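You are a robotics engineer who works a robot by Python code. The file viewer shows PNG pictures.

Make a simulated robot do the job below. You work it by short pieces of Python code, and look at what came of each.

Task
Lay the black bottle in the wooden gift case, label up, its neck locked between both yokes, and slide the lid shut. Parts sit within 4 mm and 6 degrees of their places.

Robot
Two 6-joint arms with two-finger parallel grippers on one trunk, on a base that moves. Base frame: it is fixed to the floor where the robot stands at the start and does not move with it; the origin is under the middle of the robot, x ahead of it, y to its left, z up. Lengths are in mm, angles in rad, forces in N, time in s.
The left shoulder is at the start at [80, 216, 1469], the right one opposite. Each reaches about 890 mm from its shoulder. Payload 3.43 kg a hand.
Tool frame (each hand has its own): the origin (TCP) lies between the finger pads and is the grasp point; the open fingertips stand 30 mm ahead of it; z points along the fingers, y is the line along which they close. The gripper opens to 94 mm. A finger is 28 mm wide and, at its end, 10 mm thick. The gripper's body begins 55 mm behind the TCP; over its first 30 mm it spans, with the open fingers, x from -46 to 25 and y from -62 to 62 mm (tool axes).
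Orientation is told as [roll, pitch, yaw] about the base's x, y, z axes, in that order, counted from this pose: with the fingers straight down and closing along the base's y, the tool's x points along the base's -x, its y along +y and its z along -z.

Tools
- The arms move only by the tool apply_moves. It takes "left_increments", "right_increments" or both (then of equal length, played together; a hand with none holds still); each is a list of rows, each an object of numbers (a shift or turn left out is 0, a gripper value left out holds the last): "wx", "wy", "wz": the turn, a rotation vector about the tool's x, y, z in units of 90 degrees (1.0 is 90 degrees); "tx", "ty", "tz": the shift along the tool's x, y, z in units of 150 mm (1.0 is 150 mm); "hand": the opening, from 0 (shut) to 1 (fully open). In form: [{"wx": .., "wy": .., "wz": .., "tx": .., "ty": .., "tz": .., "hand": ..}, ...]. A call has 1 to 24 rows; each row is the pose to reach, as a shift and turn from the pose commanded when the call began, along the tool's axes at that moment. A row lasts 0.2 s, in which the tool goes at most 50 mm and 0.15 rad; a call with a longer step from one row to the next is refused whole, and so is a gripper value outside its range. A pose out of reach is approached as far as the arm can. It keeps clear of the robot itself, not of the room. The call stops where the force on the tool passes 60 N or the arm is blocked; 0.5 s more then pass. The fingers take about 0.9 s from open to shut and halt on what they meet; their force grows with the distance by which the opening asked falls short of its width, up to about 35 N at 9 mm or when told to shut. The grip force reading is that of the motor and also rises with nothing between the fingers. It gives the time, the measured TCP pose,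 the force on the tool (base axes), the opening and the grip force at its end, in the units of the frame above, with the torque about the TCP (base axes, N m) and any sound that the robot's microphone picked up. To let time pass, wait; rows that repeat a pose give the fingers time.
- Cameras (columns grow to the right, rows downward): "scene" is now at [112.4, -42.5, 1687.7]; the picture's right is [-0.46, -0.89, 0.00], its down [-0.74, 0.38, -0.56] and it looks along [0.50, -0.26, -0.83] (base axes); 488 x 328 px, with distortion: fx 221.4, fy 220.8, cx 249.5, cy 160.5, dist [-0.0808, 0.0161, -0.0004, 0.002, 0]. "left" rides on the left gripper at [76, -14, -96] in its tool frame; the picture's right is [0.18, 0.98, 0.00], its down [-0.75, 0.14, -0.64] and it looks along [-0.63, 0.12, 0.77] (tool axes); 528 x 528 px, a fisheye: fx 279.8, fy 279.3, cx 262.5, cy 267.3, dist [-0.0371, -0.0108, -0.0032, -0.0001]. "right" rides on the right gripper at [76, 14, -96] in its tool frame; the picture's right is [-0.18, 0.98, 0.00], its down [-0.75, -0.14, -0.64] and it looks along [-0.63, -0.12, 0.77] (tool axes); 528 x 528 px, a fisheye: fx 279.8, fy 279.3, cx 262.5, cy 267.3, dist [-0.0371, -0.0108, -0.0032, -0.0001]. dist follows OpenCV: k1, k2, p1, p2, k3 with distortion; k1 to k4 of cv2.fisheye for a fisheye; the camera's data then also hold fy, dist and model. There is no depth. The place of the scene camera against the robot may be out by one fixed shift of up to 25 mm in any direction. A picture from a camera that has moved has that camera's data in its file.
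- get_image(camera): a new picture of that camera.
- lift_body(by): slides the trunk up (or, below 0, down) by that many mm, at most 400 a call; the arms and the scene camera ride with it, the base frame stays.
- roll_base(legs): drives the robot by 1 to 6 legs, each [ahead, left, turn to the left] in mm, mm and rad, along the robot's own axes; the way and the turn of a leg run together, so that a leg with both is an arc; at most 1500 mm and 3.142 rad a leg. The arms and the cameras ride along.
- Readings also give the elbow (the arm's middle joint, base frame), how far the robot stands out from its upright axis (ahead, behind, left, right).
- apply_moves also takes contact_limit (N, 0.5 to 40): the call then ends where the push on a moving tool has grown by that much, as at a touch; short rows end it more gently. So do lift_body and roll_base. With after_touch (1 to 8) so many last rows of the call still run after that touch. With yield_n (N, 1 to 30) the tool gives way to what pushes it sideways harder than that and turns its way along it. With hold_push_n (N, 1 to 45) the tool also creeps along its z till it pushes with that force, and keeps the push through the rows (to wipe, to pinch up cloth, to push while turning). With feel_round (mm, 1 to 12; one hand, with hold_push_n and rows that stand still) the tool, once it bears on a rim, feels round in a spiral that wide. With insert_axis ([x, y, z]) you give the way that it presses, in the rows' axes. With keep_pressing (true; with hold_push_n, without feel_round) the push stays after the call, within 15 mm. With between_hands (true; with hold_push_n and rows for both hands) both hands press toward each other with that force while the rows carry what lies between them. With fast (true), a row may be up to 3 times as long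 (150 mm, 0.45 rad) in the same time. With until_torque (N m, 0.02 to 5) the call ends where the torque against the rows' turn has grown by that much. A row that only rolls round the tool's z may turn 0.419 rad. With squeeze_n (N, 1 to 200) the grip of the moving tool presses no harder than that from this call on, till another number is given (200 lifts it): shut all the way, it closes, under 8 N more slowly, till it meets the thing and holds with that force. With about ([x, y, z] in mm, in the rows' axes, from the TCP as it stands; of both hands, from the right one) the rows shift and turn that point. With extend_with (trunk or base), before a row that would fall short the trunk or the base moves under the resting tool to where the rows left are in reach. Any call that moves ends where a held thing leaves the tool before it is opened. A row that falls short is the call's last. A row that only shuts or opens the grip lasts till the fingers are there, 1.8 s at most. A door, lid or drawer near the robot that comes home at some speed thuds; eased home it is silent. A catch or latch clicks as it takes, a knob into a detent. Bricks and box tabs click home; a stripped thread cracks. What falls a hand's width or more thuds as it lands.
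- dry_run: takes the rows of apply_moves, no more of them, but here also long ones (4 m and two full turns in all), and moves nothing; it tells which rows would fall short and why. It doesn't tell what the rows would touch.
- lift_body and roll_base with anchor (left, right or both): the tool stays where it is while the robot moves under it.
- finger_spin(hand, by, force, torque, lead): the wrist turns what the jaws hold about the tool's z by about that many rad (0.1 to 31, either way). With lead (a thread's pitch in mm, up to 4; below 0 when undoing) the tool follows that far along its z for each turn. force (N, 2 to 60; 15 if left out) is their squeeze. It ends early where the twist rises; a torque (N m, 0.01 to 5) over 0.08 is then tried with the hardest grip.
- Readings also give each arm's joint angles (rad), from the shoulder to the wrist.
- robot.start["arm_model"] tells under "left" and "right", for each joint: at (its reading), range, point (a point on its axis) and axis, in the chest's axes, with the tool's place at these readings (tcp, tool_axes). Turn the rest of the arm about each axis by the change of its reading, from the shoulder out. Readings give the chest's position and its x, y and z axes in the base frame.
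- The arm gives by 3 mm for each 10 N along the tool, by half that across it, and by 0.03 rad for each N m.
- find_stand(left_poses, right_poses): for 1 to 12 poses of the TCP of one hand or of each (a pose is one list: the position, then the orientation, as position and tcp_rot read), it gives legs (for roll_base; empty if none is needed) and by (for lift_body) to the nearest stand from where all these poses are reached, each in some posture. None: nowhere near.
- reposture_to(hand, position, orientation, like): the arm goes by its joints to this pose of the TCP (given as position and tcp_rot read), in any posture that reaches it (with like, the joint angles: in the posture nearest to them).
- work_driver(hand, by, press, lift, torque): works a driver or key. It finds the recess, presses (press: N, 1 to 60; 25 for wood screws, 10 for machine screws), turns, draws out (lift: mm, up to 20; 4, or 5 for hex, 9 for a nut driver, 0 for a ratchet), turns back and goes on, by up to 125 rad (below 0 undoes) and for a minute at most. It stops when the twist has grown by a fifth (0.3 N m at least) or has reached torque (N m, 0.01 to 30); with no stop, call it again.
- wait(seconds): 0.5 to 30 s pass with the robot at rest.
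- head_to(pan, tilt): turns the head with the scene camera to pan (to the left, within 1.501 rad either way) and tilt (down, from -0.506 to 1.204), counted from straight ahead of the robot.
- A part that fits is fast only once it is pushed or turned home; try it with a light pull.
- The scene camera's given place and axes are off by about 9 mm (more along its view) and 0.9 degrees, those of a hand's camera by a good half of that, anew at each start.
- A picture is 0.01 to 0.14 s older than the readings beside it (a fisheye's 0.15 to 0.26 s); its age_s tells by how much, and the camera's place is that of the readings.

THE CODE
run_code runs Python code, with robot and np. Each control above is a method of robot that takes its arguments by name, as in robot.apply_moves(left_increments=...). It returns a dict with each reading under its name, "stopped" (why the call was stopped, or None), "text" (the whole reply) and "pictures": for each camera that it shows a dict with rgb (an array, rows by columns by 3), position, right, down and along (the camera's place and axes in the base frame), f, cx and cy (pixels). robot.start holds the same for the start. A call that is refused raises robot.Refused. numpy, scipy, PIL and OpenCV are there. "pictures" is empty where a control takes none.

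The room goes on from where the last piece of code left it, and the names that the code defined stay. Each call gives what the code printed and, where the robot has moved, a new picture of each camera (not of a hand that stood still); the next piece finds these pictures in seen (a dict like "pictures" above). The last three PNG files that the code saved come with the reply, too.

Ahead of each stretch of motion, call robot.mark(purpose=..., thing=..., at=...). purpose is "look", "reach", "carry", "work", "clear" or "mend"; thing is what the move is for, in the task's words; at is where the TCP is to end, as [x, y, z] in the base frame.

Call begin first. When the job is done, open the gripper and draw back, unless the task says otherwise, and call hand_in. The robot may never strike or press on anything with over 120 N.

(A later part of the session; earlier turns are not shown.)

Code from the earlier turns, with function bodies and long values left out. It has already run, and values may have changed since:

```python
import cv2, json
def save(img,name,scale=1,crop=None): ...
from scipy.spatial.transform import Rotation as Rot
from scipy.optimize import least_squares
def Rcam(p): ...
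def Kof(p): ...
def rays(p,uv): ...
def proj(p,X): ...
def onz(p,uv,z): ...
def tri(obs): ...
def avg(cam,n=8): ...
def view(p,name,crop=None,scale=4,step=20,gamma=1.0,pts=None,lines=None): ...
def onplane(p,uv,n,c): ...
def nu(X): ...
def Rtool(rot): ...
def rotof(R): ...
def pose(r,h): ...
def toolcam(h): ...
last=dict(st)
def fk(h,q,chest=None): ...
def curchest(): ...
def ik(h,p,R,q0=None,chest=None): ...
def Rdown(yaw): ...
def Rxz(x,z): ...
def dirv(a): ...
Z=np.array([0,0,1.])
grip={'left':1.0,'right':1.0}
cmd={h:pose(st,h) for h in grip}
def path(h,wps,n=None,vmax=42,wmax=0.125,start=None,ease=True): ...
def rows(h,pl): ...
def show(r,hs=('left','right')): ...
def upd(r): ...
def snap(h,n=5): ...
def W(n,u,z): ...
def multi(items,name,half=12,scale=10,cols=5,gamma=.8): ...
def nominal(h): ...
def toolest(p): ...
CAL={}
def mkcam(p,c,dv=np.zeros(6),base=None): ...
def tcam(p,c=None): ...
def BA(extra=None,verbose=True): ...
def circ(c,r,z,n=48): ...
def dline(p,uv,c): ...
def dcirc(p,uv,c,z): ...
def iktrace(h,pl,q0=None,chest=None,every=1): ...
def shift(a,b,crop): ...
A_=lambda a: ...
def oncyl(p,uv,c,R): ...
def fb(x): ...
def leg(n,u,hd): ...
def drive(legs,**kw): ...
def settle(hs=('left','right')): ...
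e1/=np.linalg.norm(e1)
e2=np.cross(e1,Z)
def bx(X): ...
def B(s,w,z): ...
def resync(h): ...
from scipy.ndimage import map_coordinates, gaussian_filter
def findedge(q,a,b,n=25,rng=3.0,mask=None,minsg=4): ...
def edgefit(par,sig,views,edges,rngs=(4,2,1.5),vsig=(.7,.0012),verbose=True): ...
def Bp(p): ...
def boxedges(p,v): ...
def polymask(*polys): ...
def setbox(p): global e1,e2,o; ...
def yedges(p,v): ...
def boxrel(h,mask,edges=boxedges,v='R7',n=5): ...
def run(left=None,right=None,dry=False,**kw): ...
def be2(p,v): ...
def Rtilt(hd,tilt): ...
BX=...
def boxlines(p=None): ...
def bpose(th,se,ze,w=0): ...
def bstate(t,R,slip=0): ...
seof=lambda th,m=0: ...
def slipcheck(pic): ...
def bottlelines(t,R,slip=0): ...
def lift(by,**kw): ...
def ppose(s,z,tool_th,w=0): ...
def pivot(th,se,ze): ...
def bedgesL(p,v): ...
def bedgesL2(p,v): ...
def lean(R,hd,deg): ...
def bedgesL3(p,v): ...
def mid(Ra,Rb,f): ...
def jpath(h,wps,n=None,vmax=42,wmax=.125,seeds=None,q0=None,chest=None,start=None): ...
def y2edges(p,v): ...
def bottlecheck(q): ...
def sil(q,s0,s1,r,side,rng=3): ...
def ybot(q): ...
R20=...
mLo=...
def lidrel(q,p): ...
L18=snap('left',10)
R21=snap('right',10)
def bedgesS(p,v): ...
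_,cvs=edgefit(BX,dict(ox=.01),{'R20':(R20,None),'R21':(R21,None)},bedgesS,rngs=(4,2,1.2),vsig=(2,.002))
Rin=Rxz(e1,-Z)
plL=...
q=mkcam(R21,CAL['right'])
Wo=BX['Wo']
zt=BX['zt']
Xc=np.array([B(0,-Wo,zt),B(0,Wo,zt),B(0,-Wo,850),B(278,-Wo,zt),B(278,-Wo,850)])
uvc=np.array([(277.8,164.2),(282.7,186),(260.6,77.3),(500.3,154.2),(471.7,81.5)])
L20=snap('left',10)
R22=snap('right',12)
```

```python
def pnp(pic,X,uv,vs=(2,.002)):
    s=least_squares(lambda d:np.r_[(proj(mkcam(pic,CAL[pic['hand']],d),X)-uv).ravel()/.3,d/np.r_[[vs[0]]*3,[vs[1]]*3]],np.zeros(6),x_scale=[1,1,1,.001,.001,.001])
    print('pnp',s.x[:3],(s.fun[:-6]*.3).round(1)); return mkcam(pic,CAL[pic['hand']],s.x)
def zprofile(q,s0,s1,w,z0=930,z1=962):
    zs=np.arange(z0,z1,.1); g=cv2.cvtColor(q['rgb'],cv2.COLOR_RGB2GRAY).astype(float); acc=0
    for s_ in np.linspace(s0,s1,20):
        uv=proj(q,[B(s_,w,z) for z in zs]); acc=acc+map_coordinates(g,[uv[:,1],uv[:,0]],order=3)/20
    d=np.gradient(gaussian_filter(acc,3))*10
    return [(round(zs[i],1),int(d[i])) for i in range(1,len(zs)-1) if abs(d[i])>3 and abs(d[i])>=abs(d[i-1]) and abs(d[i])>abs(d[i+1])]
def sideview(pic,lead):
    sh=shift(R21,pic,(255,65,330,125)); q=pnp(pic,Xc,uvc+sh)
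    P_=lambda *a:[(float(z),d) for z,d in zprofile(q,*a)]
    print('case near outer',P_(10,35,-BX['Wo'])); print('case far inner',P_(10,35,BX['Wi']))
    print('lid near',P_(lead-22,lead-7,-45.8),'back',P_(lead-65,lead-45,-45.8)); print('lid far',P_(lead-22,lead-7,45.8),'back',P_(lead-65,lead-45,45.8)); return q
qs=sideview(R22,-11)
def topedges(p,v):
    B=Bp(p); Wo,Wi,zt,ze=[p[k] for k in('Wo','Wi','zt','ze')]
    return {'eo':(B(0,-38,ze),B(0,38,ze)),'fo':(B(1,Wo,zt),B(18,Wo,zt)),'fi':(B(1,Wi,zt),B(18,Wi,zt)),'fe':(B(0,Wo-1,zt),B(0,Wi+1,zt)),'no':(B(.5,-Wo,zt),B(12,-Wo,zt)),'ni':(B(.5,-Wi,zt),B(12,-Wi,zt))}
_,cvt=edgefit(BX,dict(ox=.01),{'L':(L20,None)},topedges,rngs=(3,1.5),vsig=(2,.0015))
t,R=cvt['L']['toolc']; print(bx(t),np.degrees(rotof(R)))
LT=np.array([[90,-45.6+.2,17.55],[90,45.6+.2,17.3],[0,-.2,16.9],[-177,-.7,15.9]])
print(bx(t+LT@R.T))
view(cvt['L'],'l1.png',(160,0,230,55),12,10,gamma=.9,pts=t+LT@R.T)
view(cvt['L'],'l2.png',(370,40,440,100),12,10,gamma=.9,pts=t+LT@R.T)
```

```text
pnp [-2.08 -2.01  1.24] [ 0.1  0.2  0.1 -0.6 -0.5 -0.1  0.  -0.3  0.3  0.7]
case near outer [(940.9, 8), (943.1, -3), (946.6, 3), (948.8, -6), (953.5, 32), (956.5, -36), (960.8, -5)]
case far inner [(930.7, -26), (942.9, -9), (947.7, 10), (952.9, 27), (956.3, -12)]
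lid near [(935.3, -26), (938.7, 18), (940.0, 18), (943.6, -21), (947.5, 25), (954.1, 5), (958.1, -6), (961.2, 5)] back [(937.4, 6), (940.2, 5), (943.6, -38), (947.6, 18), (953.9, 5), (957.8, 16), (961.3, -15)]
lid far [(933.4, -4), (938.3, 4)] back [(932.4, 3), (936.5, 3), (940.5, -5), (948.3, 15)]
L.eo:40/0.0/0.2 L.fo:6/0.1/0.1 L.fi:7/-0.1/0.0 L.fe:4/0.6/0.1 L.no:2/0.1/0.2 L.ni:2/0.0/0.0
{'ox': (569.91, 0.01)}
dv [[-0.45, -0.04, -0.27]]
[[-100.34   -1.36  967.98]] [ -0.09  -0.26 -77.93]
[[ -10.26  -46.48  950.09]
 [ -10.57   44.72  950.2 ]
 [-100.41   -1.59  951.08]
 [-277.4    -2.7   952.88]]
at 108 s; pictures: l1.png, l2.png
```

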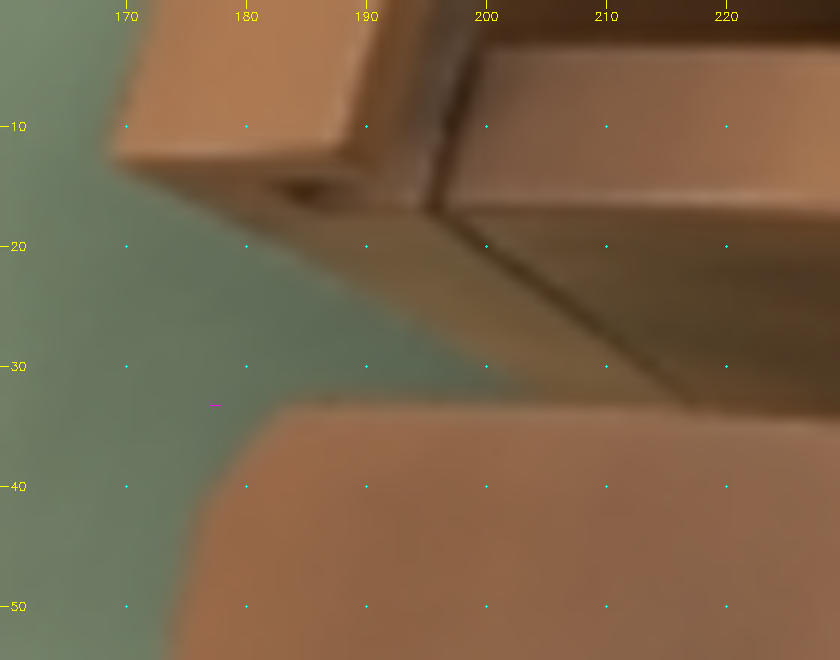

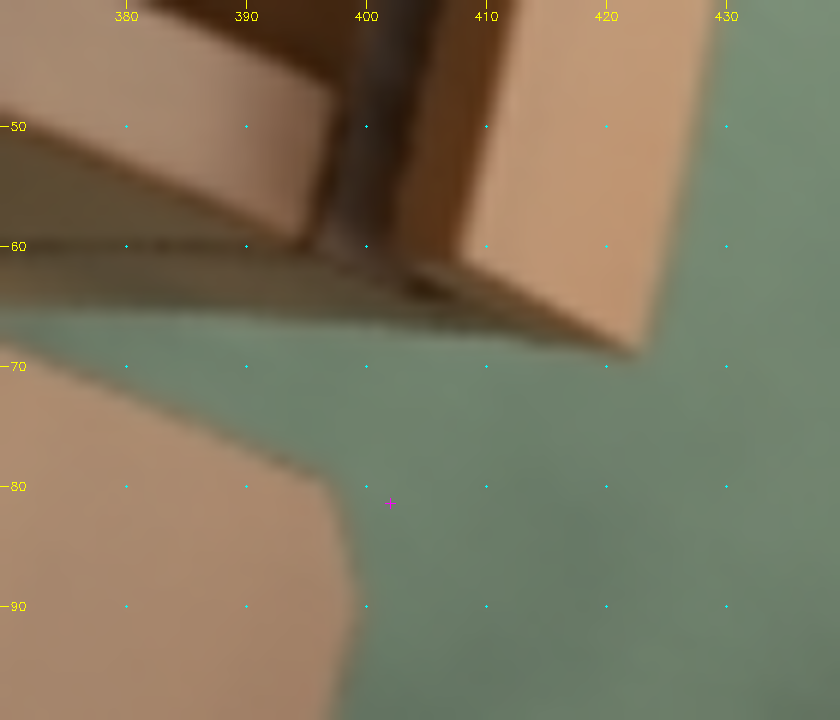

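```python
LT=np.array([[90,-46.2+.2,19.0],[90,46.2+.2,18.9],[0,-.1,18.7],[-177,-.6,18.2]])
Rin2=Rot.from_rotvec(np.radians(.25*e2+.2*Z)).as_matrix()@cmd['left'][1]
p1=cmd['left'][0]+e1*7+e2*1.2-Z*1.6
r=run(left=path('left',[(p1,Rin2)],n=2)+[(p1,Rin2,0.0)]*2)
def lidmeasure():
    Lx=snap('left',6); Lx['gap']=91.6; Rx=snap('right',10); Rx['gap']=39
    print('lid shift in hand',shift(L18,Lx,(220,125,300,250)))
    _,cvt=edgefit(BX,dict(ox=.01),{'L':(Lx,None)},topedges,rngs=(3,1.5),vsig=(2,.0015))
    t,R=cvt['L']['toolc']; print(bx(t),np.degrees(rotof(R))); Y=bx(t+LT@R.T); print(Y)
    qs=sideview(Rx,min(Y[0,0],2)); return Lx,Rx,cvt['L'],qs,Y
L21,R23,ql,qs,Y=lidmeasure()
view(ql,'l1.png',(150,0,450,130),3,10,gamma=.8)
view(qs,'r2.png',(220,130,320,200),10,10,gamma=.7)
```

```text
t 109.0 stopped: None chest [-2.7, -903.2, 1440.1]
left [  591.4 -1059.5   967.2] [  0.    -0.23 -77.64] err [0.34 2.1  2.8 ] [-0.47 -0.1  -0.11] F [0.4, -0.4, -1.3] T [0.03, -0.01, -0.04] gap 91.6 gf 35.4 q [-0.426, 0.719, 0.0, 0.904, 0.002, -1.62, -0.712]
left_mean force : [-0.1, 0.0, -0.8]
right_mean force : [-0.13, -0.32, -0.16]
left joints allow a turn about the tool's z of : [2.269, -3.665]
left cam in tool [ 76.06 -16.21 -96.01]
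right cam in tool [ 75.72  14.16 -96.29]
lid shift in hand [-0.19 -0.12]
L.eo:40/-0.0/0.1 L.fi:1/-0.0/0.0 L.fe:2/-0.8/0.6 L.no:4/-0.0/0.2 L.ni:5/-0.0/0.1
{'ox': (569.91, 0.01)}
dv [[-1.69, 0.63, -0.38]]
[[-90.92  -0.55 966.76]] [ -0.05  -0.13 -77.45]
[[  -1.19  -47.02  947.59]
 [  -0.73   45.38  947.61]
 [ -90.96   -0.67  948.06]
 [-267.96   -0.29  948.97]]
pnp [ 5.98 -8.91 -1.28] [ 1.4  0.3 -0.4  0.1 -1.3 -2.  -0.6  0.9 -1.1  1.3]
case near outer [(940.8, 7), (946.3, 4), (948.4, -7), (953.1, 31), (956.0, -24), (958.1, 5), (960.8, -19)]
case far inner [(930.6, -24), (933.1, 3), (935.8, -5), (941.8, -8), (946.9, 9), (951.9, 25), (955.2, -12)]
lid near [(933.6, 4), (942.3, -10), (945.1, 17), (951.3, 9), (955.5, -5), (959.5, 4)] back [(930.8, 4), (935.0, 8), (940.9, -28), (945.3, 20), (951.5, 4), (955.5, 8), (960.3, -7)]
lid far [(930.6, -3), (936.5, 3), (941.2, -5), (951.2, 7)] back [(930.8, -4), (935.8, 4), (945.6, 6)]
at 109 s; pictures: scene, left, l1.png, r2.png
```

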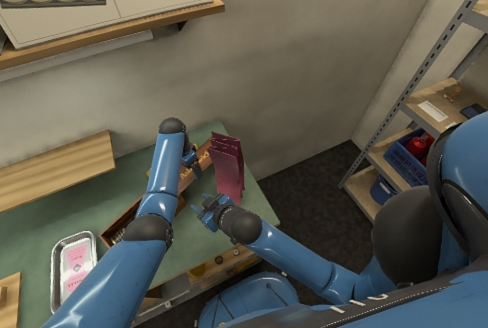

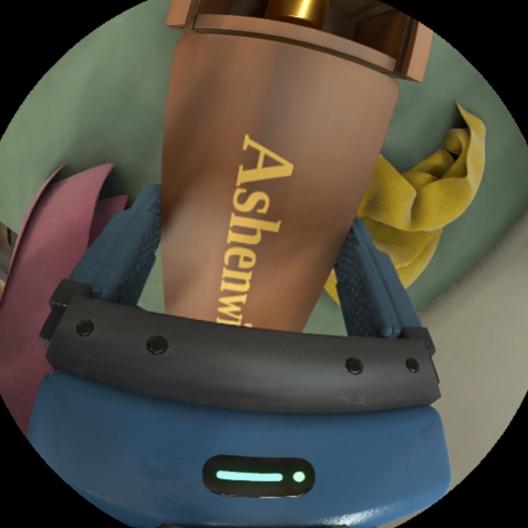

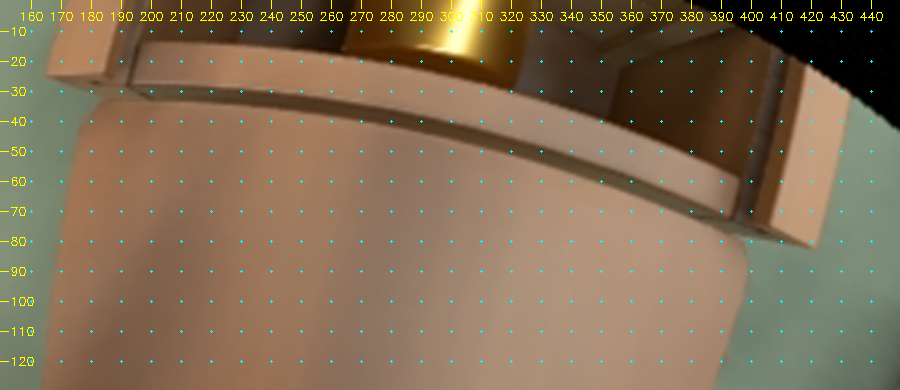

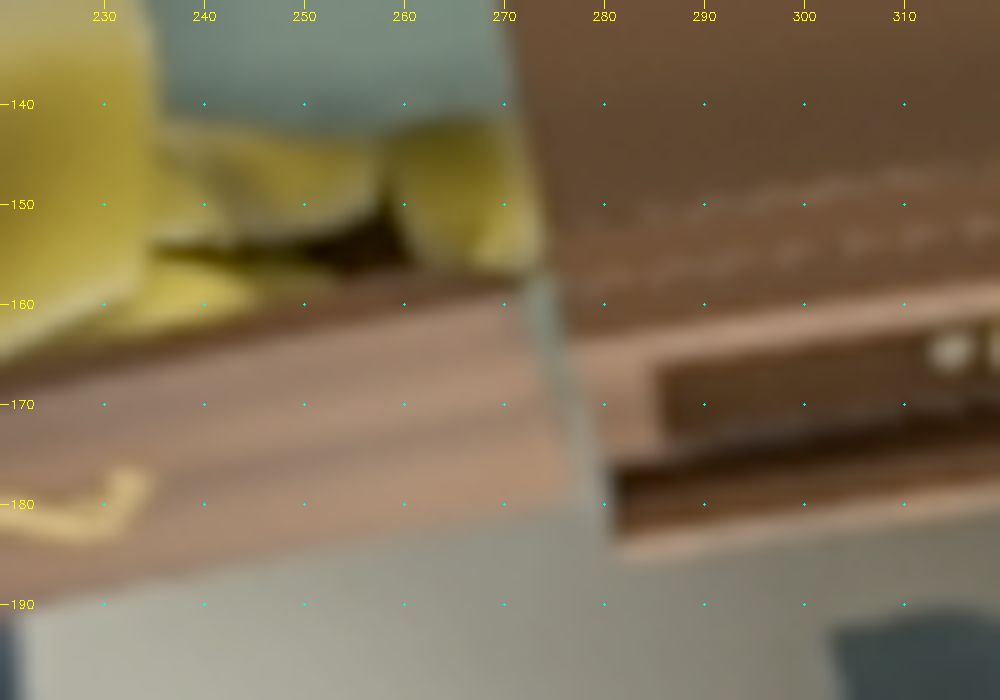

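```python
print(shift(R21,R22,(255,65,330,125)),shift(R21,R23,(255,65,330,125)),shift(R22,R23,(284,150,350,185)),shift(R21,R22,(284,150,350,185)))
qS=pnp(R22,Xc,uvc+shift(R21,R22,(284,150,350,185)))
def sideview(pic,lead,w0=0):
    sh=shift(R22,pic,(140,110,235,145)); q=dict(qS); q['rgb']=pic['rgb']; q['cx']=qS['cx']+sh[0]; q['cy']=qS['cy']+sh[1]; print('shift',sh)
    P_=lambda *a:[(float(z),d) for z,d in zprofile(q,*a,z0=937,z1=958)]
    print('case near outer',P_(10,35,-BX['Wo'])); print('case far inner',P_(4,30,BX['Wi']))
    print('lid near',P_(lead-30,lead-15,w0-46.2),'back',P_(lead-65,lead-45,w0-46.2)); print('lid far',P_(lead-22,lead-7,w0+46.2),'back',P_(lead-65,lead-45,w0+46.2)); return q
sideview(R22,-10,-.9); qs=sideview(R23,-1,-.8)
rb=dict(qs); im=qs['rgb'].astype(int); rb['rgb']=np.repeat(np.clip((im[...,0]-im[...,1])*4+20,0,255).astype(np.uint8)[...,None],3,2)
print('far edge by colour',zprofile(rb,-25,-8,45.4,937,958),zprofile(rb,-65,-45,45.4,937,958))
view(ql,'l1.png',(160,5,230,55),12,10,gamma=.9)
view(ql,'l2.png',(370,50,440,100),12,10,gamma=.9)
```

```text
[-1.23 -0.02] [ 8.86 -1.26] [ 0.16 -0.01] [-1.23  0.12]
pnp [-2.14 -2.    1.12] [ 0.1  0.3  0.1 -0.6 -0.5 -0.1 -0.  -0.3  0.3  0.7]
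shift [ 0. -0.]
case near outer [(940.8, 8), (943.0, -3), (946.4, 3), (948.6, -6), (953.3, 32), (956.4, -36)]
case far inner [(943.0, -11), (947.5, 9), (952.7, 28), (956.2, -12)]
lid near [(938.2, 17), (943.8, -35), (947.8, 23), (954.2, 5), (957.4, -4)] back [(937.8, 6), (940.4, 5), (943.8, -38), (947.9, 19), (954.1, 5), (957.4, 12)]
lid far [(938.4, 4)] back [(940.5, -4), (948.2, 14)]
shift [ 0.12 -0.01]
case near outer [(940.8, 8), (943.0, -3), (946.4, 3), (948.6, -6), (953.3, 31), (956.4, -36)]
case far inner [(943.0, -11), (947.5, 9), (952.7, 25), (956.2, -9)]
lid near [(939.5, 13), (942.9, -4), (946.3, 23), (952.9, 5), (956.8, -6)] back [(937.6, 5), (942.2, -29), (946.4, 17), (952.8, 5), (957.1, 10)]
lid far [(937.6, 3)] back [(946.9, 11)]
far edge by colour [(np.float64(937.6), 5), (np.float64(946.6), -28)] [(np.float64(938.0), 4), (np.float64(946.7), -24)]
at 109 s; pictures: l1.png, l2.png
```

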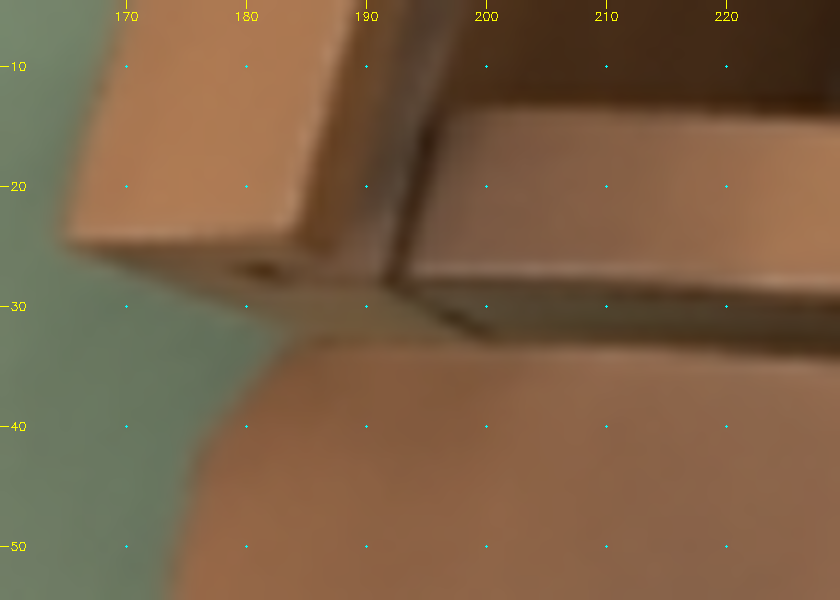

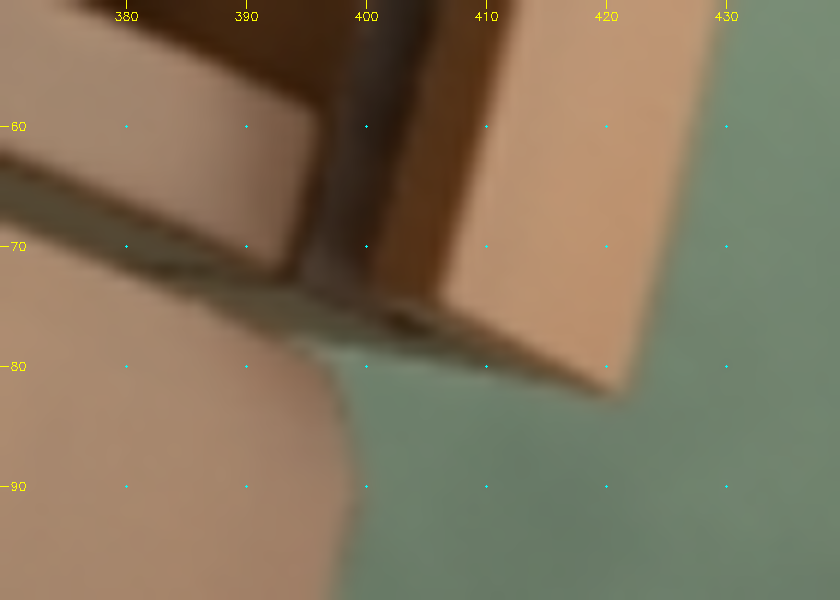

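```python
robot.mark(purpose='work',thing='lid',at=B(-18,0,966).tolist())
p2=cmd['left'][0]+e2*0.6+Z*0.1
r=run(left=[(p2+e1*d,Rin2,0.0) for d in (1,3,5,8,11,15,19)],contact_limit=3.5)
L22=snap('left',6); L22['gap']=91.6; R24=snap('right',10)
print('lid shift in hand',shift(L18,L22,(220,125,300,250)))
def topedges2(p,v):
    B=Bp(p); Wo,Wi,zt,ze=[p[k] for k in('Wo','Wi','zt','ze')]; m=p.get('vis',35)
    return {'fo':(B(1,Wo,zt),B(m,Wo,zt)),'fi':(B(1,Wi,zt),B(m,Wi,zt)),'fe':(B(0,Wo-1,zt),B(0,Wi+1,zt)),'ne':(B(0,-Wo+1,zt),B(0,-Wi-1,zt)),'no':(B(.5,-Wo,zt),B(m,-Wo,zt)),'ni':(B(.5,-Wi,zt),B(m,-Wi,zt))}
_,cvt=edgefit(BX,dict(ox=.01),{'L':(L22,None)},topedges2,rngs=(3,1.5),vsig=(2,.0015))
t,R=cvt['L']['toolc']; print(bx(t),np.degrees(rotof(R))); Y=bx(t+LT@R.T); print(Y)
qs=sideview(R24,10,0); print('case shift',shift(R22,R24,(330,140,500,180)))
view(cvt['L'],'l1.png',(150,0,450,130),3,10,gamma=.8,lines=boxlines())
view(qs,'r2.png',(220,130,320,200),10,10,gamma=.7)
```

```text
t 110.8 stopped: None chest [-2.7, -903.0, 1440.1]
left [  586.7 -1041.6   965.7] [  0.    -0.23 -77.64] err [-0.9   1.31  1.2 ] [-0.47 -0.1  -0.11] F [-0.4, -0.2, -1.0] T [0.05, -0.02, 0.0] gap 91.6 gf 35.3 q [-0.405, 0.661, 0.0, 1.007, 0.002, -1.667, -0.731]
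left joints allow a turn about the tool's z of : [2.269, -3.665]
left cam in tool [ 76.34 -16.56 -97.41]
right cam in tool [ 75.6   14.04 -96.28]
lid shift in hand [-0.16 -0.09]
L.fo:15/0.1/0.1 L.fi:17/-0.1/0.3 L.ne:1/0.0/0.0 L.no:14/-0.1/0.2 L.ni:14/0.1/0.1
{'ox': (569.91, 0.01)}
dv [[-0.55, -0.72, 0.44]]
[[-73.91  -0.63 966.84]] [  0.02  -0.2  -77.42]
[[  15.77  -47.12  947.5 ]
 [  16.28   45.28  947.63]
 [ -73.98   -0.72  948.14]
 [-250.97   -0.26  949.26]]
shift [0.02 0.06]
case near outer [(940.8, 6), (946.3, 3), (948.6, -5), (953.3, 32), (956.4, -33)]
case far inner [(943.1, -6), (952.7, 26), (956.2, -10)]
lid near [(940.8, 5), (943.2, -3), (946.6, 22), (953.3, 5), (957.0, -6)] back [(939.6, -11), (942.6, -28), (946.8, 17), (953.3, 4), (956.9, 15)]
lid far [(937.7, 3), (947.1, -6), (952.2, 7)] back [(938.8, -8), (947.4, 10)]
case shift [ 0.04 -0.02]
at 111 s; pictures: scene, left, l1.png, r2.png
```

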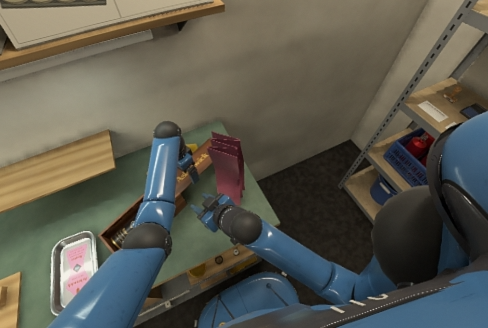

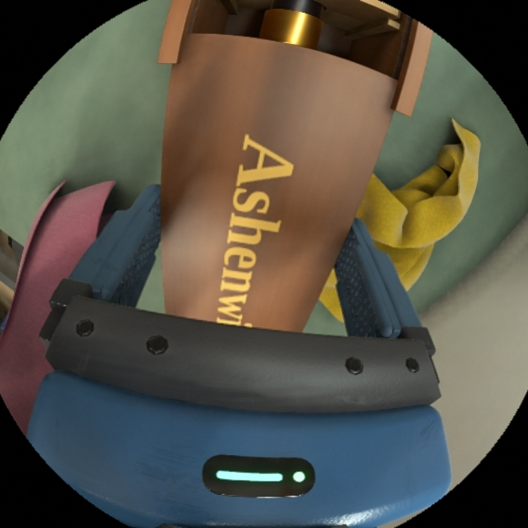

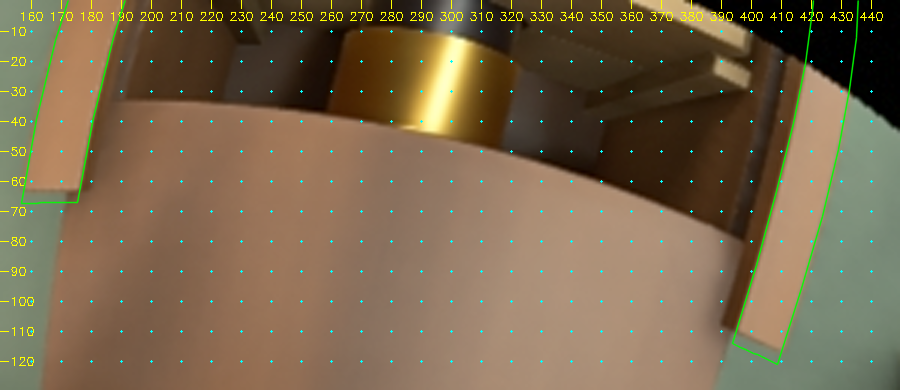

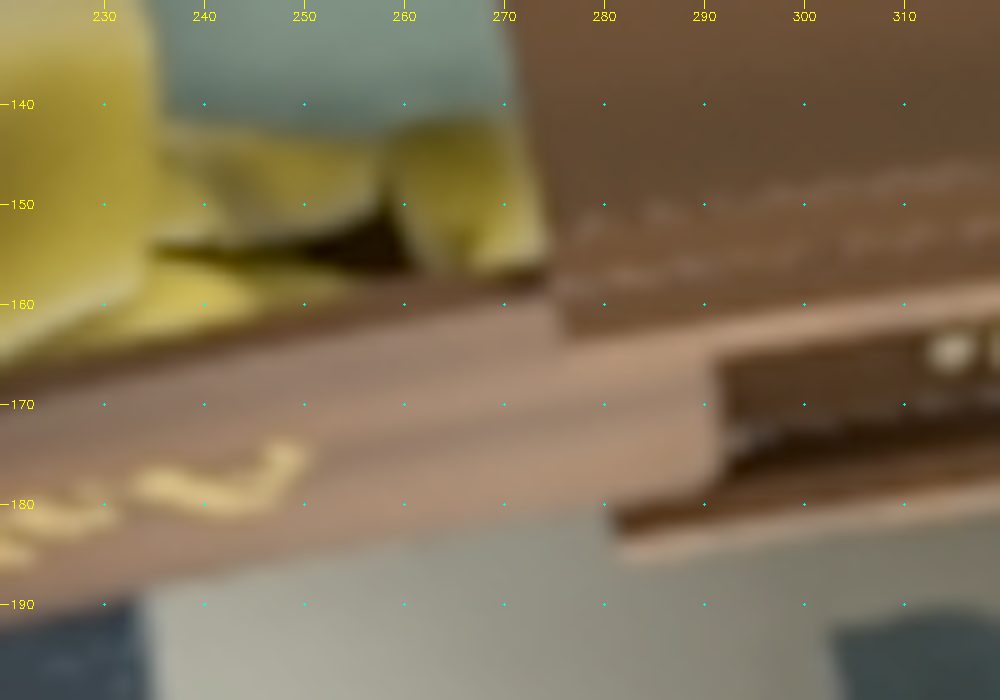

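```python
p3=cmd['left'][0]
ds=[3]+list(np.arange(8,55,5))+[57]
r=run(left=[(p3+e1*d+e2*.5*d/57,Rin2,0.0) for d in ds],contact_limit=4.5)
L23=snap('left',6); L23['gap']=91.6; R25=snap('right',10)
print('lid shift in hand',shift(L18,L23,(220,125,300,250)))
qs=sideview(R25,-20,0); print('case shift',shift(R22,R25,(400,60,510,180)))
view(qs,'r2.png',(100,60,400,260),3,20,gamma=.7)
```

```text
t 114.1 stopped: stopped in row 12 (left hand): the force on the tool changed by as much as was asked; the commanded pose now lies on the row's line, as far along as the tool got chest [-2.6, -903.1, 1440.1]
left [ 576.1 -986.9  966.4] [ -0.11   0.4  -77.46] err [0.12 0.2  1.9 ] [0.12 0.15 0.07] F [-0.6, 0.1, -1.4] T [0.01, 0.06, 0.06] gap 91.6 gf 34.8 q [-0.335, 0.529, 0.0, 1.234, -0.003, -1.77, -0.803]
left joints allow a turn about the tool's z of : [2.094, -3.665]
stopped in row 12 (left hand) : the force on the tool changed by as much as was asked; the commanded pose now lies on the row's line, as far along as the tool got
left cam in tool [ 76.5  -14.57 -94.94]
right cam in tool [ 75.74  14.06 -96.31]
lid shift in hand [-0.17 -0.07]
shift [ 1.57 -0.62]
case near outer [(941.2, 5), (948.5, -3), (953.7, 28)]
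case far inner [(940.8, -6), (948.6, -22), (953.0, 25), (956.7, -5)]
lid near [(937.4, 4), (939.2, -11), (943.6, -35), (947.6, 26), (953.1, 5), (957.2, 18)] back [(943.5, -35), (947.5, 28), (952.3, 5), (957.2, 20)]
lid far [] back [(937.7, -17), (944.7, -4), (947.8, 10)]
case shift [-0.05 -0.08]
at 114 s; pictures: scene, left, r2.png
```

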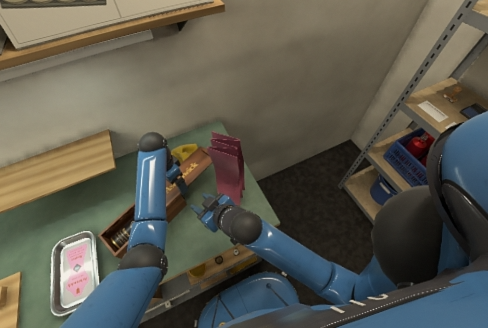

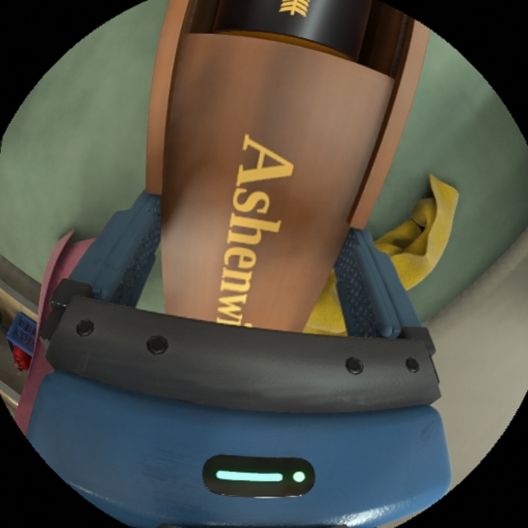

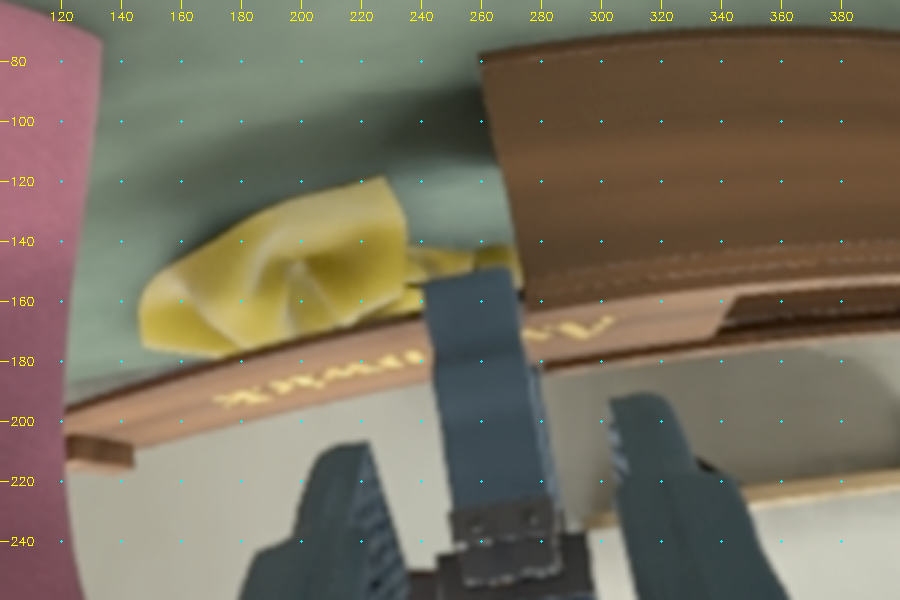

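```python
p4=cmd['left'][0]; Rc4=cmd['left'][1]
robot.mark(purpose='reach',thing='lid',at=(p4-e1*83).tolist())
grip['left']=1.0
Rc5=Rot.from_rotvec(np.radians(-.1*Z)).as_matrix()@Rc4
pl=[(p4,Rc4,1.0)]+path('left',[(p4+Z*16,Rc4),(p4+Z*19-e1*42,Rc5),(p4+Z*14-e1*83,Rc5)],vmax=20); pl+=[pl[-1]]*2
print([bx(a[0])[0].round(0).tolist() for a in pl])
r=run(left=pl)
L24=snap('left',8); L24['gap']=last['left_finger_gap']; R26=snap('right',10)
def lidtool(pic,z0,mask=mLo,x1=80):
    tq=tcam(pic); tq['fixed']=True
    def ed(p,v):
        f=lambda x,sd:np.array([x,p['y']+x*np.radians(p['yaw'])+sd*46.2,p['z']+x*np.radians(p['pitch'])])
        return {'n':(f(x1,-1),f(-60,-1)),'f':(f(x1,1),f(-60,1))}
    p,_=edgefit(dict(y=0,yaw=0,z=z0,pitch=0),dict(y=3,yaw=2,z=3,pitch=1),{'t':(tq,mask)},ed,rngs=(6,3,1.5)); return p
lidtool(L18,18.7); P5=lidtool(L24,34)
view(L24,'l1.png',(110,0,450,330),3,20,gamma=.7)
view(R26,'r2.png',(100,60,400,260),3,20,gamma=.7)
```

```text
[[-18.0, 2.0, 964.0], [-18.0, 2.0, 973.0], [-19.0, 2.0, 981.0], [-38.0, 2.0, 983.0], [-61.0, 2.0, 983.0], [-80.0, 2.0, 982.0], [-94.0, 2.0, 980.0], [-101.0, 2.0, 978.0], [-101.0, 2.0, 978.0], [-101.0, 2.0, 978.0]]
t 116.2 stopped: None chest [-2.8, -903.2, 1440.1]
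left [  595.  -1067.8   981.8] [ -0.11   0.4  -77.46] err [1.38 0.41 3.3 ] [0.12 0.14 0.17] F [0.5, -0.1, -0.1] T [0.04, -0.02, 0.02] gap 94.0 gf 0.0 q [-0.433, 0.757, 0.0, 0.878, -0.003, -1.642, -0.705]
left_mean force : [0.1, -0.09, -0.3]
right_mean force : [0.1, 0.32, -0.1]
left joints allow a turn about the tool's z of : [2.269, -3.665]
left cam in tool [ 76.2  -14.13 -95.54]
right cam in tool [ 75.65  14.06 -96.36]
t.n:28/-0.0/0.1 t.f:25/-0.1/0.3
{'y': (-0.16, 0.05), 'yaw': (0.49, 0.05), 'z': (18.58, 0.13), 'pitch': (0.15, 0.14)}
dv [[0.0, 0.0, 0.0]]
t.n:30/0.0/0.1 t.f:40/0.0/0.2
{'y': (-1.94, 0.04), 'yaw': (0.34, 0.05), 'z': (35.98, 0.12), 'pitch': (-0.06, 0.15)}
dv [[0.0, 0.0, 0.0]]
at 116 s; pictures: scene, left, l1.png, r2.png
```

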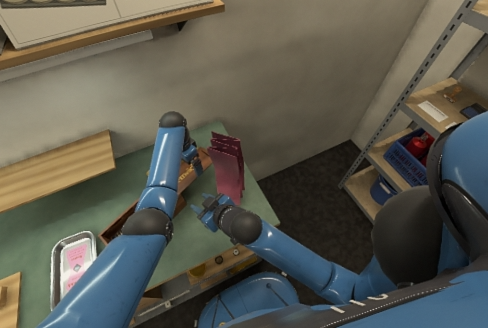

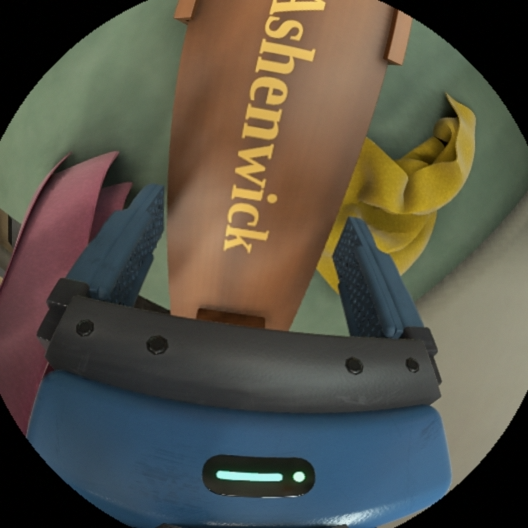

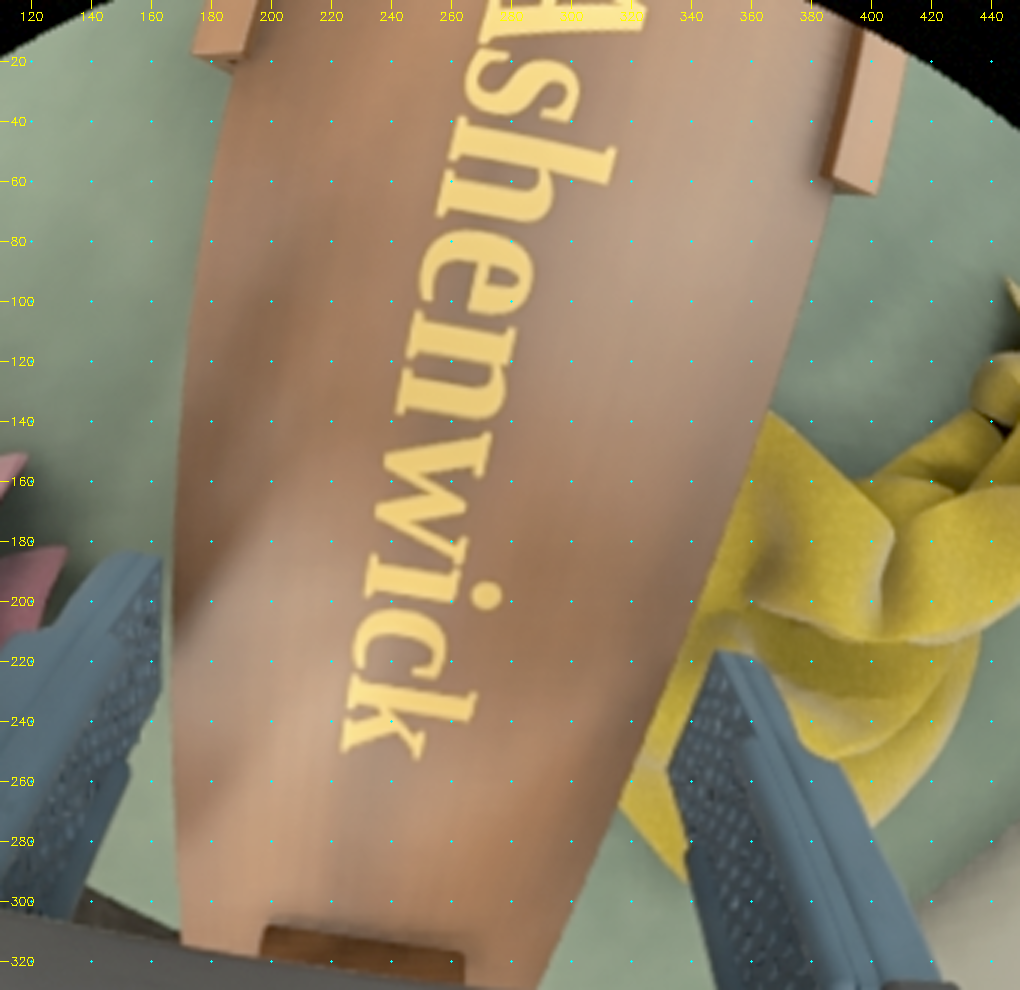

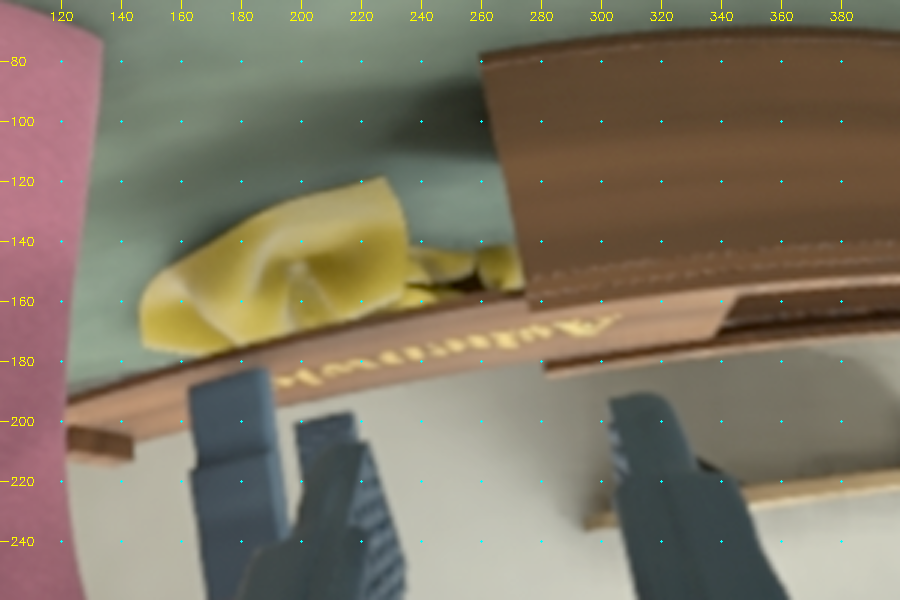

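```python
p5=cmd['left'][0]+Rc5[:,1]*(-1.8)
r=run(left=[(p5-Z*d,Rc5,1.0) for d in (0,1,3,5.5,8,12,16)],contact_limit=2.5)
if r['stopped'] is None:
    L25=snap('left',6); L25['gap']=94; P5=lidtool(L25,20)
    if P5['z']<23: r=run(left=[(cmd['left'][0],Rc5,0.0)],squeeze_n=10)
L26=snap('left',6); L26['gap']=94; P5=lidtool(L26,20); R27=snap('right',10)
def sideview2(pic,spans,w0=0):
    sh=shift(R22,pic,(400,60,510,180)); q=dict(qS); q['rgb']=pic['rgb']; q['cx']=qS['cx']+sh[0]; q['cy']=qS['cy']+sh[1]; print('case shift',sh)
    for a,b in spans: print((a,b),[(float(z),d) for z,d in zprofile(q,a,b,w0-46.2,937,951) if abs(d)>10])
    return q
sideview2(R27,[(-20,-3),(-70,-50),(-150,-125)])
view(R27,'r2.png',(100,60,400,260),3,20,gamma=.7)
```

```text
t 117.8 stopped: stopped in row 5 (left hand): the force on the tool changed by as much as was asked; the commanded pose now lies on the row's line, as far along as the tool got chest [-2.9, -903.1, 1440.1]
left [  592.7 -1067.9   975.4] [  0.     0.4  -77.35] err [0.84 0.69 0.  ] [0.15 0.03 0.28] F [-0.6, 0.6, 0.9] T [0.03, -0.04, 0.0] gap 94.0 gf 0.1 q [-0.436, 0.754, 0.0, 0.866, -0.003, -1.625, -0.7]
left joints allow a turn about the tool's z of : [2.269, -3.665]
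stopped in row 5 (left hand) : the force on the tool changed by as much as was asked; the commanded pose now lies on the row's line, as far along as the tool got
left cam in tool [ 75.99 -14.56 -95.47]
t.n:40/-0.0/0.2 t.f:30/-0.1/0.2
{'y': (0.82, 0.04), 'yaw': (0.32, 0.05), 'z': (30.08, 0.12), 'pitch': (-0.27, 0.13)}
dv [[0.0, 0.0, 0.0]]
right cam in tool [ 75.74  14.06 -96.31]
case shift [-0.12 -0.03]
(-20, -3) [(946.4, 24)]
(-70, -50) [(941.4, -35), (945.6, 18)]
(-150, -125) [(940.1, -24), (944.3, 26)]
at 118 s; pictures: scene, left, r2.png
```

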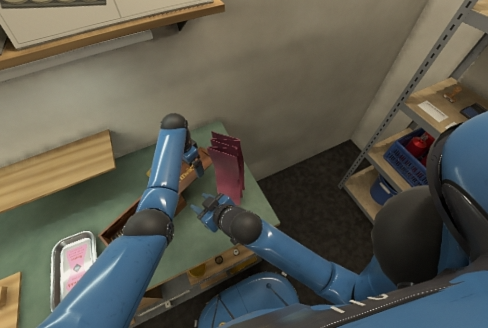

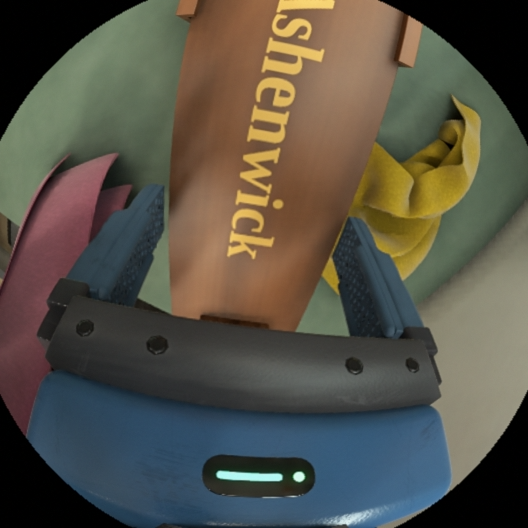

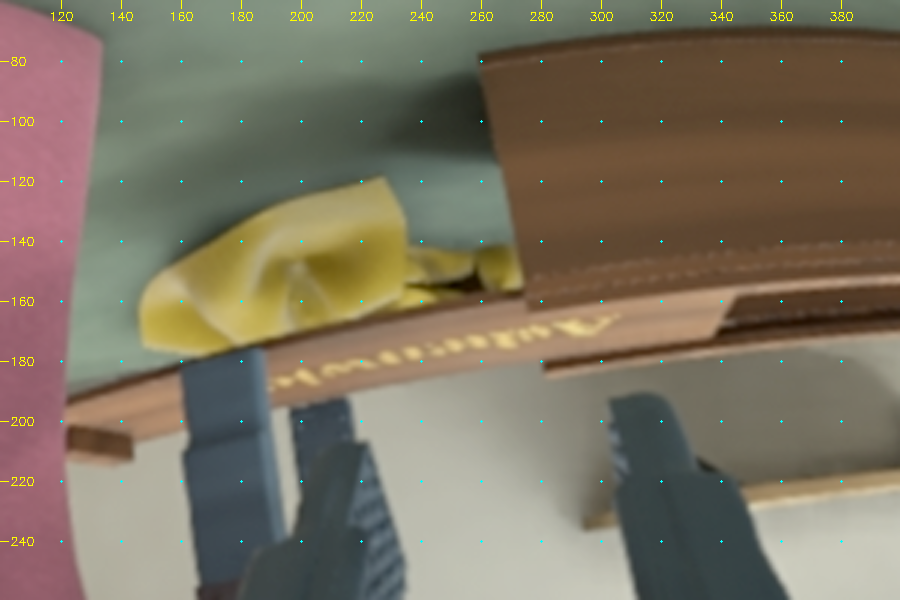

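```python
p5=cmd['left'][0]+Rc5[:,1]*1.0
r=run(left=[(p5-Z*d,Rc5,1.0) for d in (-.7,0,1.5,3.5,7,11)],contact_limit=2.5)
L25=snap('left',6); L25['gap']=94; P5=lidtool(L25,20 if r['stopped'] is None else 30)
if r['stopped'] is None and P5['z']<24:
    r=run(left=[(cmd['left'][0],Rc5,0.0)],squeeze_n=10)
    L26=snap('left',6); L26['gap']=94; P5=lidtool(L26,20)
R27=snap('right',10); sideview2(R27,[(-20,-3),(-70,-50),(-150,-125)])
view(R27,'r2.png',(100,60,400,260),3,20,gamma=.7)
```

```text
t 119.2 stopped: stopped in row 4 (left hand): the force on the tool changed by as much as was asked; the commanded pose now lies on the row's line, as far along as the tool got chest [-3.0, -903.2, 1440.1]
left [  592.3 -1067.8   975.3] [  0.     0.4  -77.35] err [-0.54  0.58  0.  ] [0.15 0.03 0.28] F [0.7, -0.9, 1.1] T [0.03, -0.06, -0.05] gap 94.0 gf 0.0 q [-0.438, 0.752, 0.0, 0.869, -0.005, -1.627, -0.7]
left joints allow a turn about the tool's z of : [2.269, -3.665]
stopped in row 4 (left hand) : the force on the tool changed by as much as was asked; the commanded pose now lies on the row's line, as far along as the tool got
left cam in tool [ 76.01 -14.66 -95.47]
t.n:40/0.0/0.2 t.f:30/-0.0/0.3
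{'y': (1.07, 0.04), 'yaw': (0.32, 0.05), 'z': (30.03, 0.11), 'pitch': (-0.24, 0.13)}
dv [[0.0, 0.0, 0.0]]
right cam in tool [ 75.64  14.16 -96.35]
case shift [-0.04  0.04]
(-20, -3) [(946.5, 25)]
(-70, -50) [(941.5, -36), (945.6, 19)]
(-150, -125) [(940.1, -25), (944.3, 26)]
at 119 s; pictures: scene, r2.png
```

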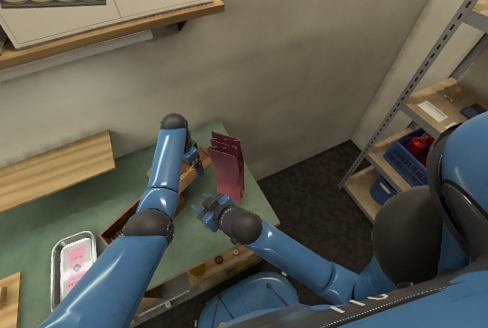

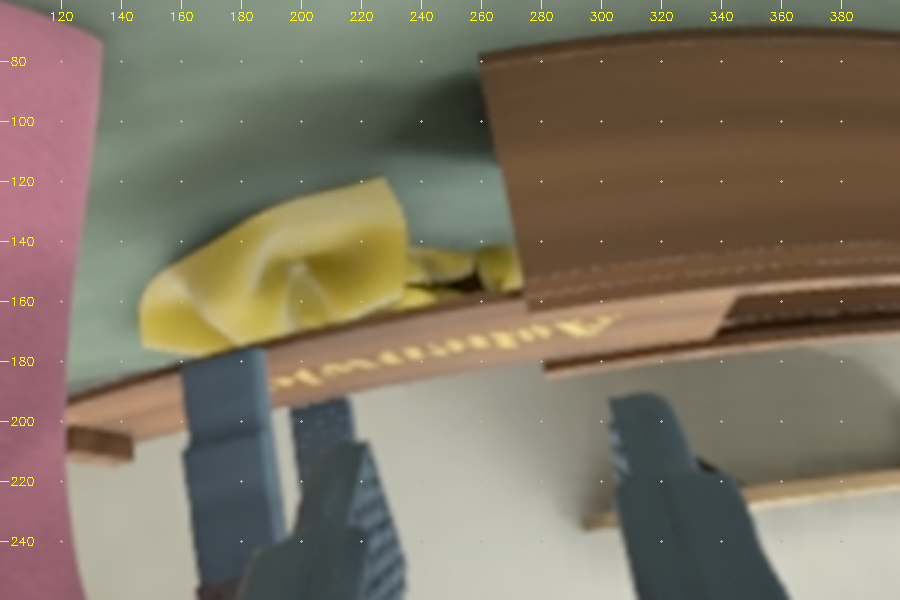

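```python
robot.mark(purpose='mend',thing='lid',at=(cmd['left'][0]-Z*10).tolist())
p5=cmd['left'][0]+Rc5[:,1]*1.3+Z*2
r=run(left=[(p5,Rc5,1.0)]*3)
L25=snap('left',6); L25['gap']=94; P5=lidtool(L25,32)
```

```text
t 120.0 stopped: None chest [-2.9, -903.1, 1440.1]
left [  595.  -1068.5   976.6] [ -0.11   0.4  -77.46] err [ 0.89 -0.4  -0.7 ] [0.12 0.14 0.17] F [-0.1, -0.2, -0.1] T [0.0, 0.02, -0.01] gap 94.0 gf 0.1 q [-0.436, 0.757, 0.0, 0.86, -0.002, -1.625, -0.702]
left_mean force : [0.05, -0.11, -0.18]
right_mean force : [0.09, -0.05, 0.01]
left joints allow a turn about the tool's z of : [2.269, -3.665]
left cam in tool [ 76.63 -17.   -95.63]
t.n:30/0.0/0.2 t.f:30/-0.0/0.3
{'y': (0.15, 0.05), 'yaw': (0.31, 0.05), 'z': (30.36, 0.12), 'pitch': (-0.24, 0.14)}
dv [[0.0, 0.0, 0.0]]
at 120 s; pictures: scene
```

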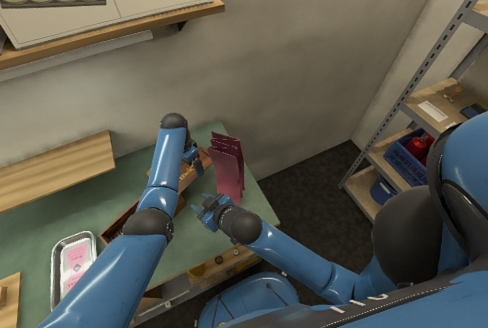

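```python
robot.mark(purpose='reach',thing='lid',at=(cmd['left'][0]-Z*11).tolist())
p5=cmd['left'][0]+Rc5[:,1]*0.5
r=run(left=[(p5-Z*d,Rc5,1.0) for d in (1,3,5.5,8.5,11.5)],contact_limit=2.5)
L25=snap('left',6); L25['gap']=94; P5=lidtool(L25,20 if r['stopped'] is None else 30)
if r['stopped'] is None and P5['z']<24:
    r=run(left=[(cmd['left'][0],Rc5,0.0)],squeeze_n=10)
    L26=snap('left',6); L26['gap']=94; P5=lidtool(L26,20)
R27=snap('right',10); sideview2(R27,[(-20,-3),(-70,-50),(-150,-125)])
view(R27,'r2.png',(100,60,400,260),3,20,gamma=.7)
```

```text
t 121.3 stopped: None chest [-3.1, -903.1, 1440.1]
left [  594.  -1067.6   966.9] [ -0.17   0.29 -77.52] err [-0.6   0.39  1.1 ] [-0.    0.18  0.11] F [0.8, -0.1, 0.6] T [0.01, -0.04, 0.0] gap 94.0 gf 0.2 q [-0.435, 0.764, 0.0, 0.817, -0.002, -1.587, -0.703]
left joints allow a turn about the tool's z of : [2.269, -3.665]
left cam in tool [ 76.79 -16.07 -95.37]
t.n:28/0.0/0.2 t.f:29/-0.0/0.2
{'y': (-0.75, 0.05), 'yaw': (0.19, 0.05), 'z': (21.81, 0.11), 'pitch': (-0.32, 0.13)}
dv [[0.0, 0.0, 0.0]]
t 122.5 stopped: None chest [-3.0, -903.1, 1440.1]
left [  593.9 -1067.6   966.5] [  0.    -0.06 -77.41] err [-0.7   0.39  0.7 ] [-0.3  -0.07  0.22] F [-0.6, -0.2, 1.3] T [0.0, -0.02, 0.0] gap 92.3 gf 10.0 q [-0.435, 0.757, 0.0, 0.827, -0.002, -1.585, -0.703]
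left_mean force : [-0.38, 0.04, 0.36]
right_mean force : [0.21, 0.2, 0.05]
left joints allow a turn about the tool's z of : [2.269, -3.665]
left cam in tool [ 74.57 -14.06 -94.47]
t.n:29/0.0/0.2 t.f:28/-0.0/0.2
{'y': (-0.15, 0.04), 'yaw': (-0.08, 0.05), 'z': (20.21, 0.11), 'pitch': (-0.6, 0.12)}
dv [[0.0, 0.0, 0.0]]
right cam in tool [ 75.67  14.14 -96.21]
case shift [-0.1  -0.06]
(-20, -3) [(946.5, 25)]
(-70, -50) [(941.6, -36), (945.7, 19)]
(-150, -125) [(940.4, -24), (944.6, 26)]
at 123 s; pictures: scene, left, r2.png
```

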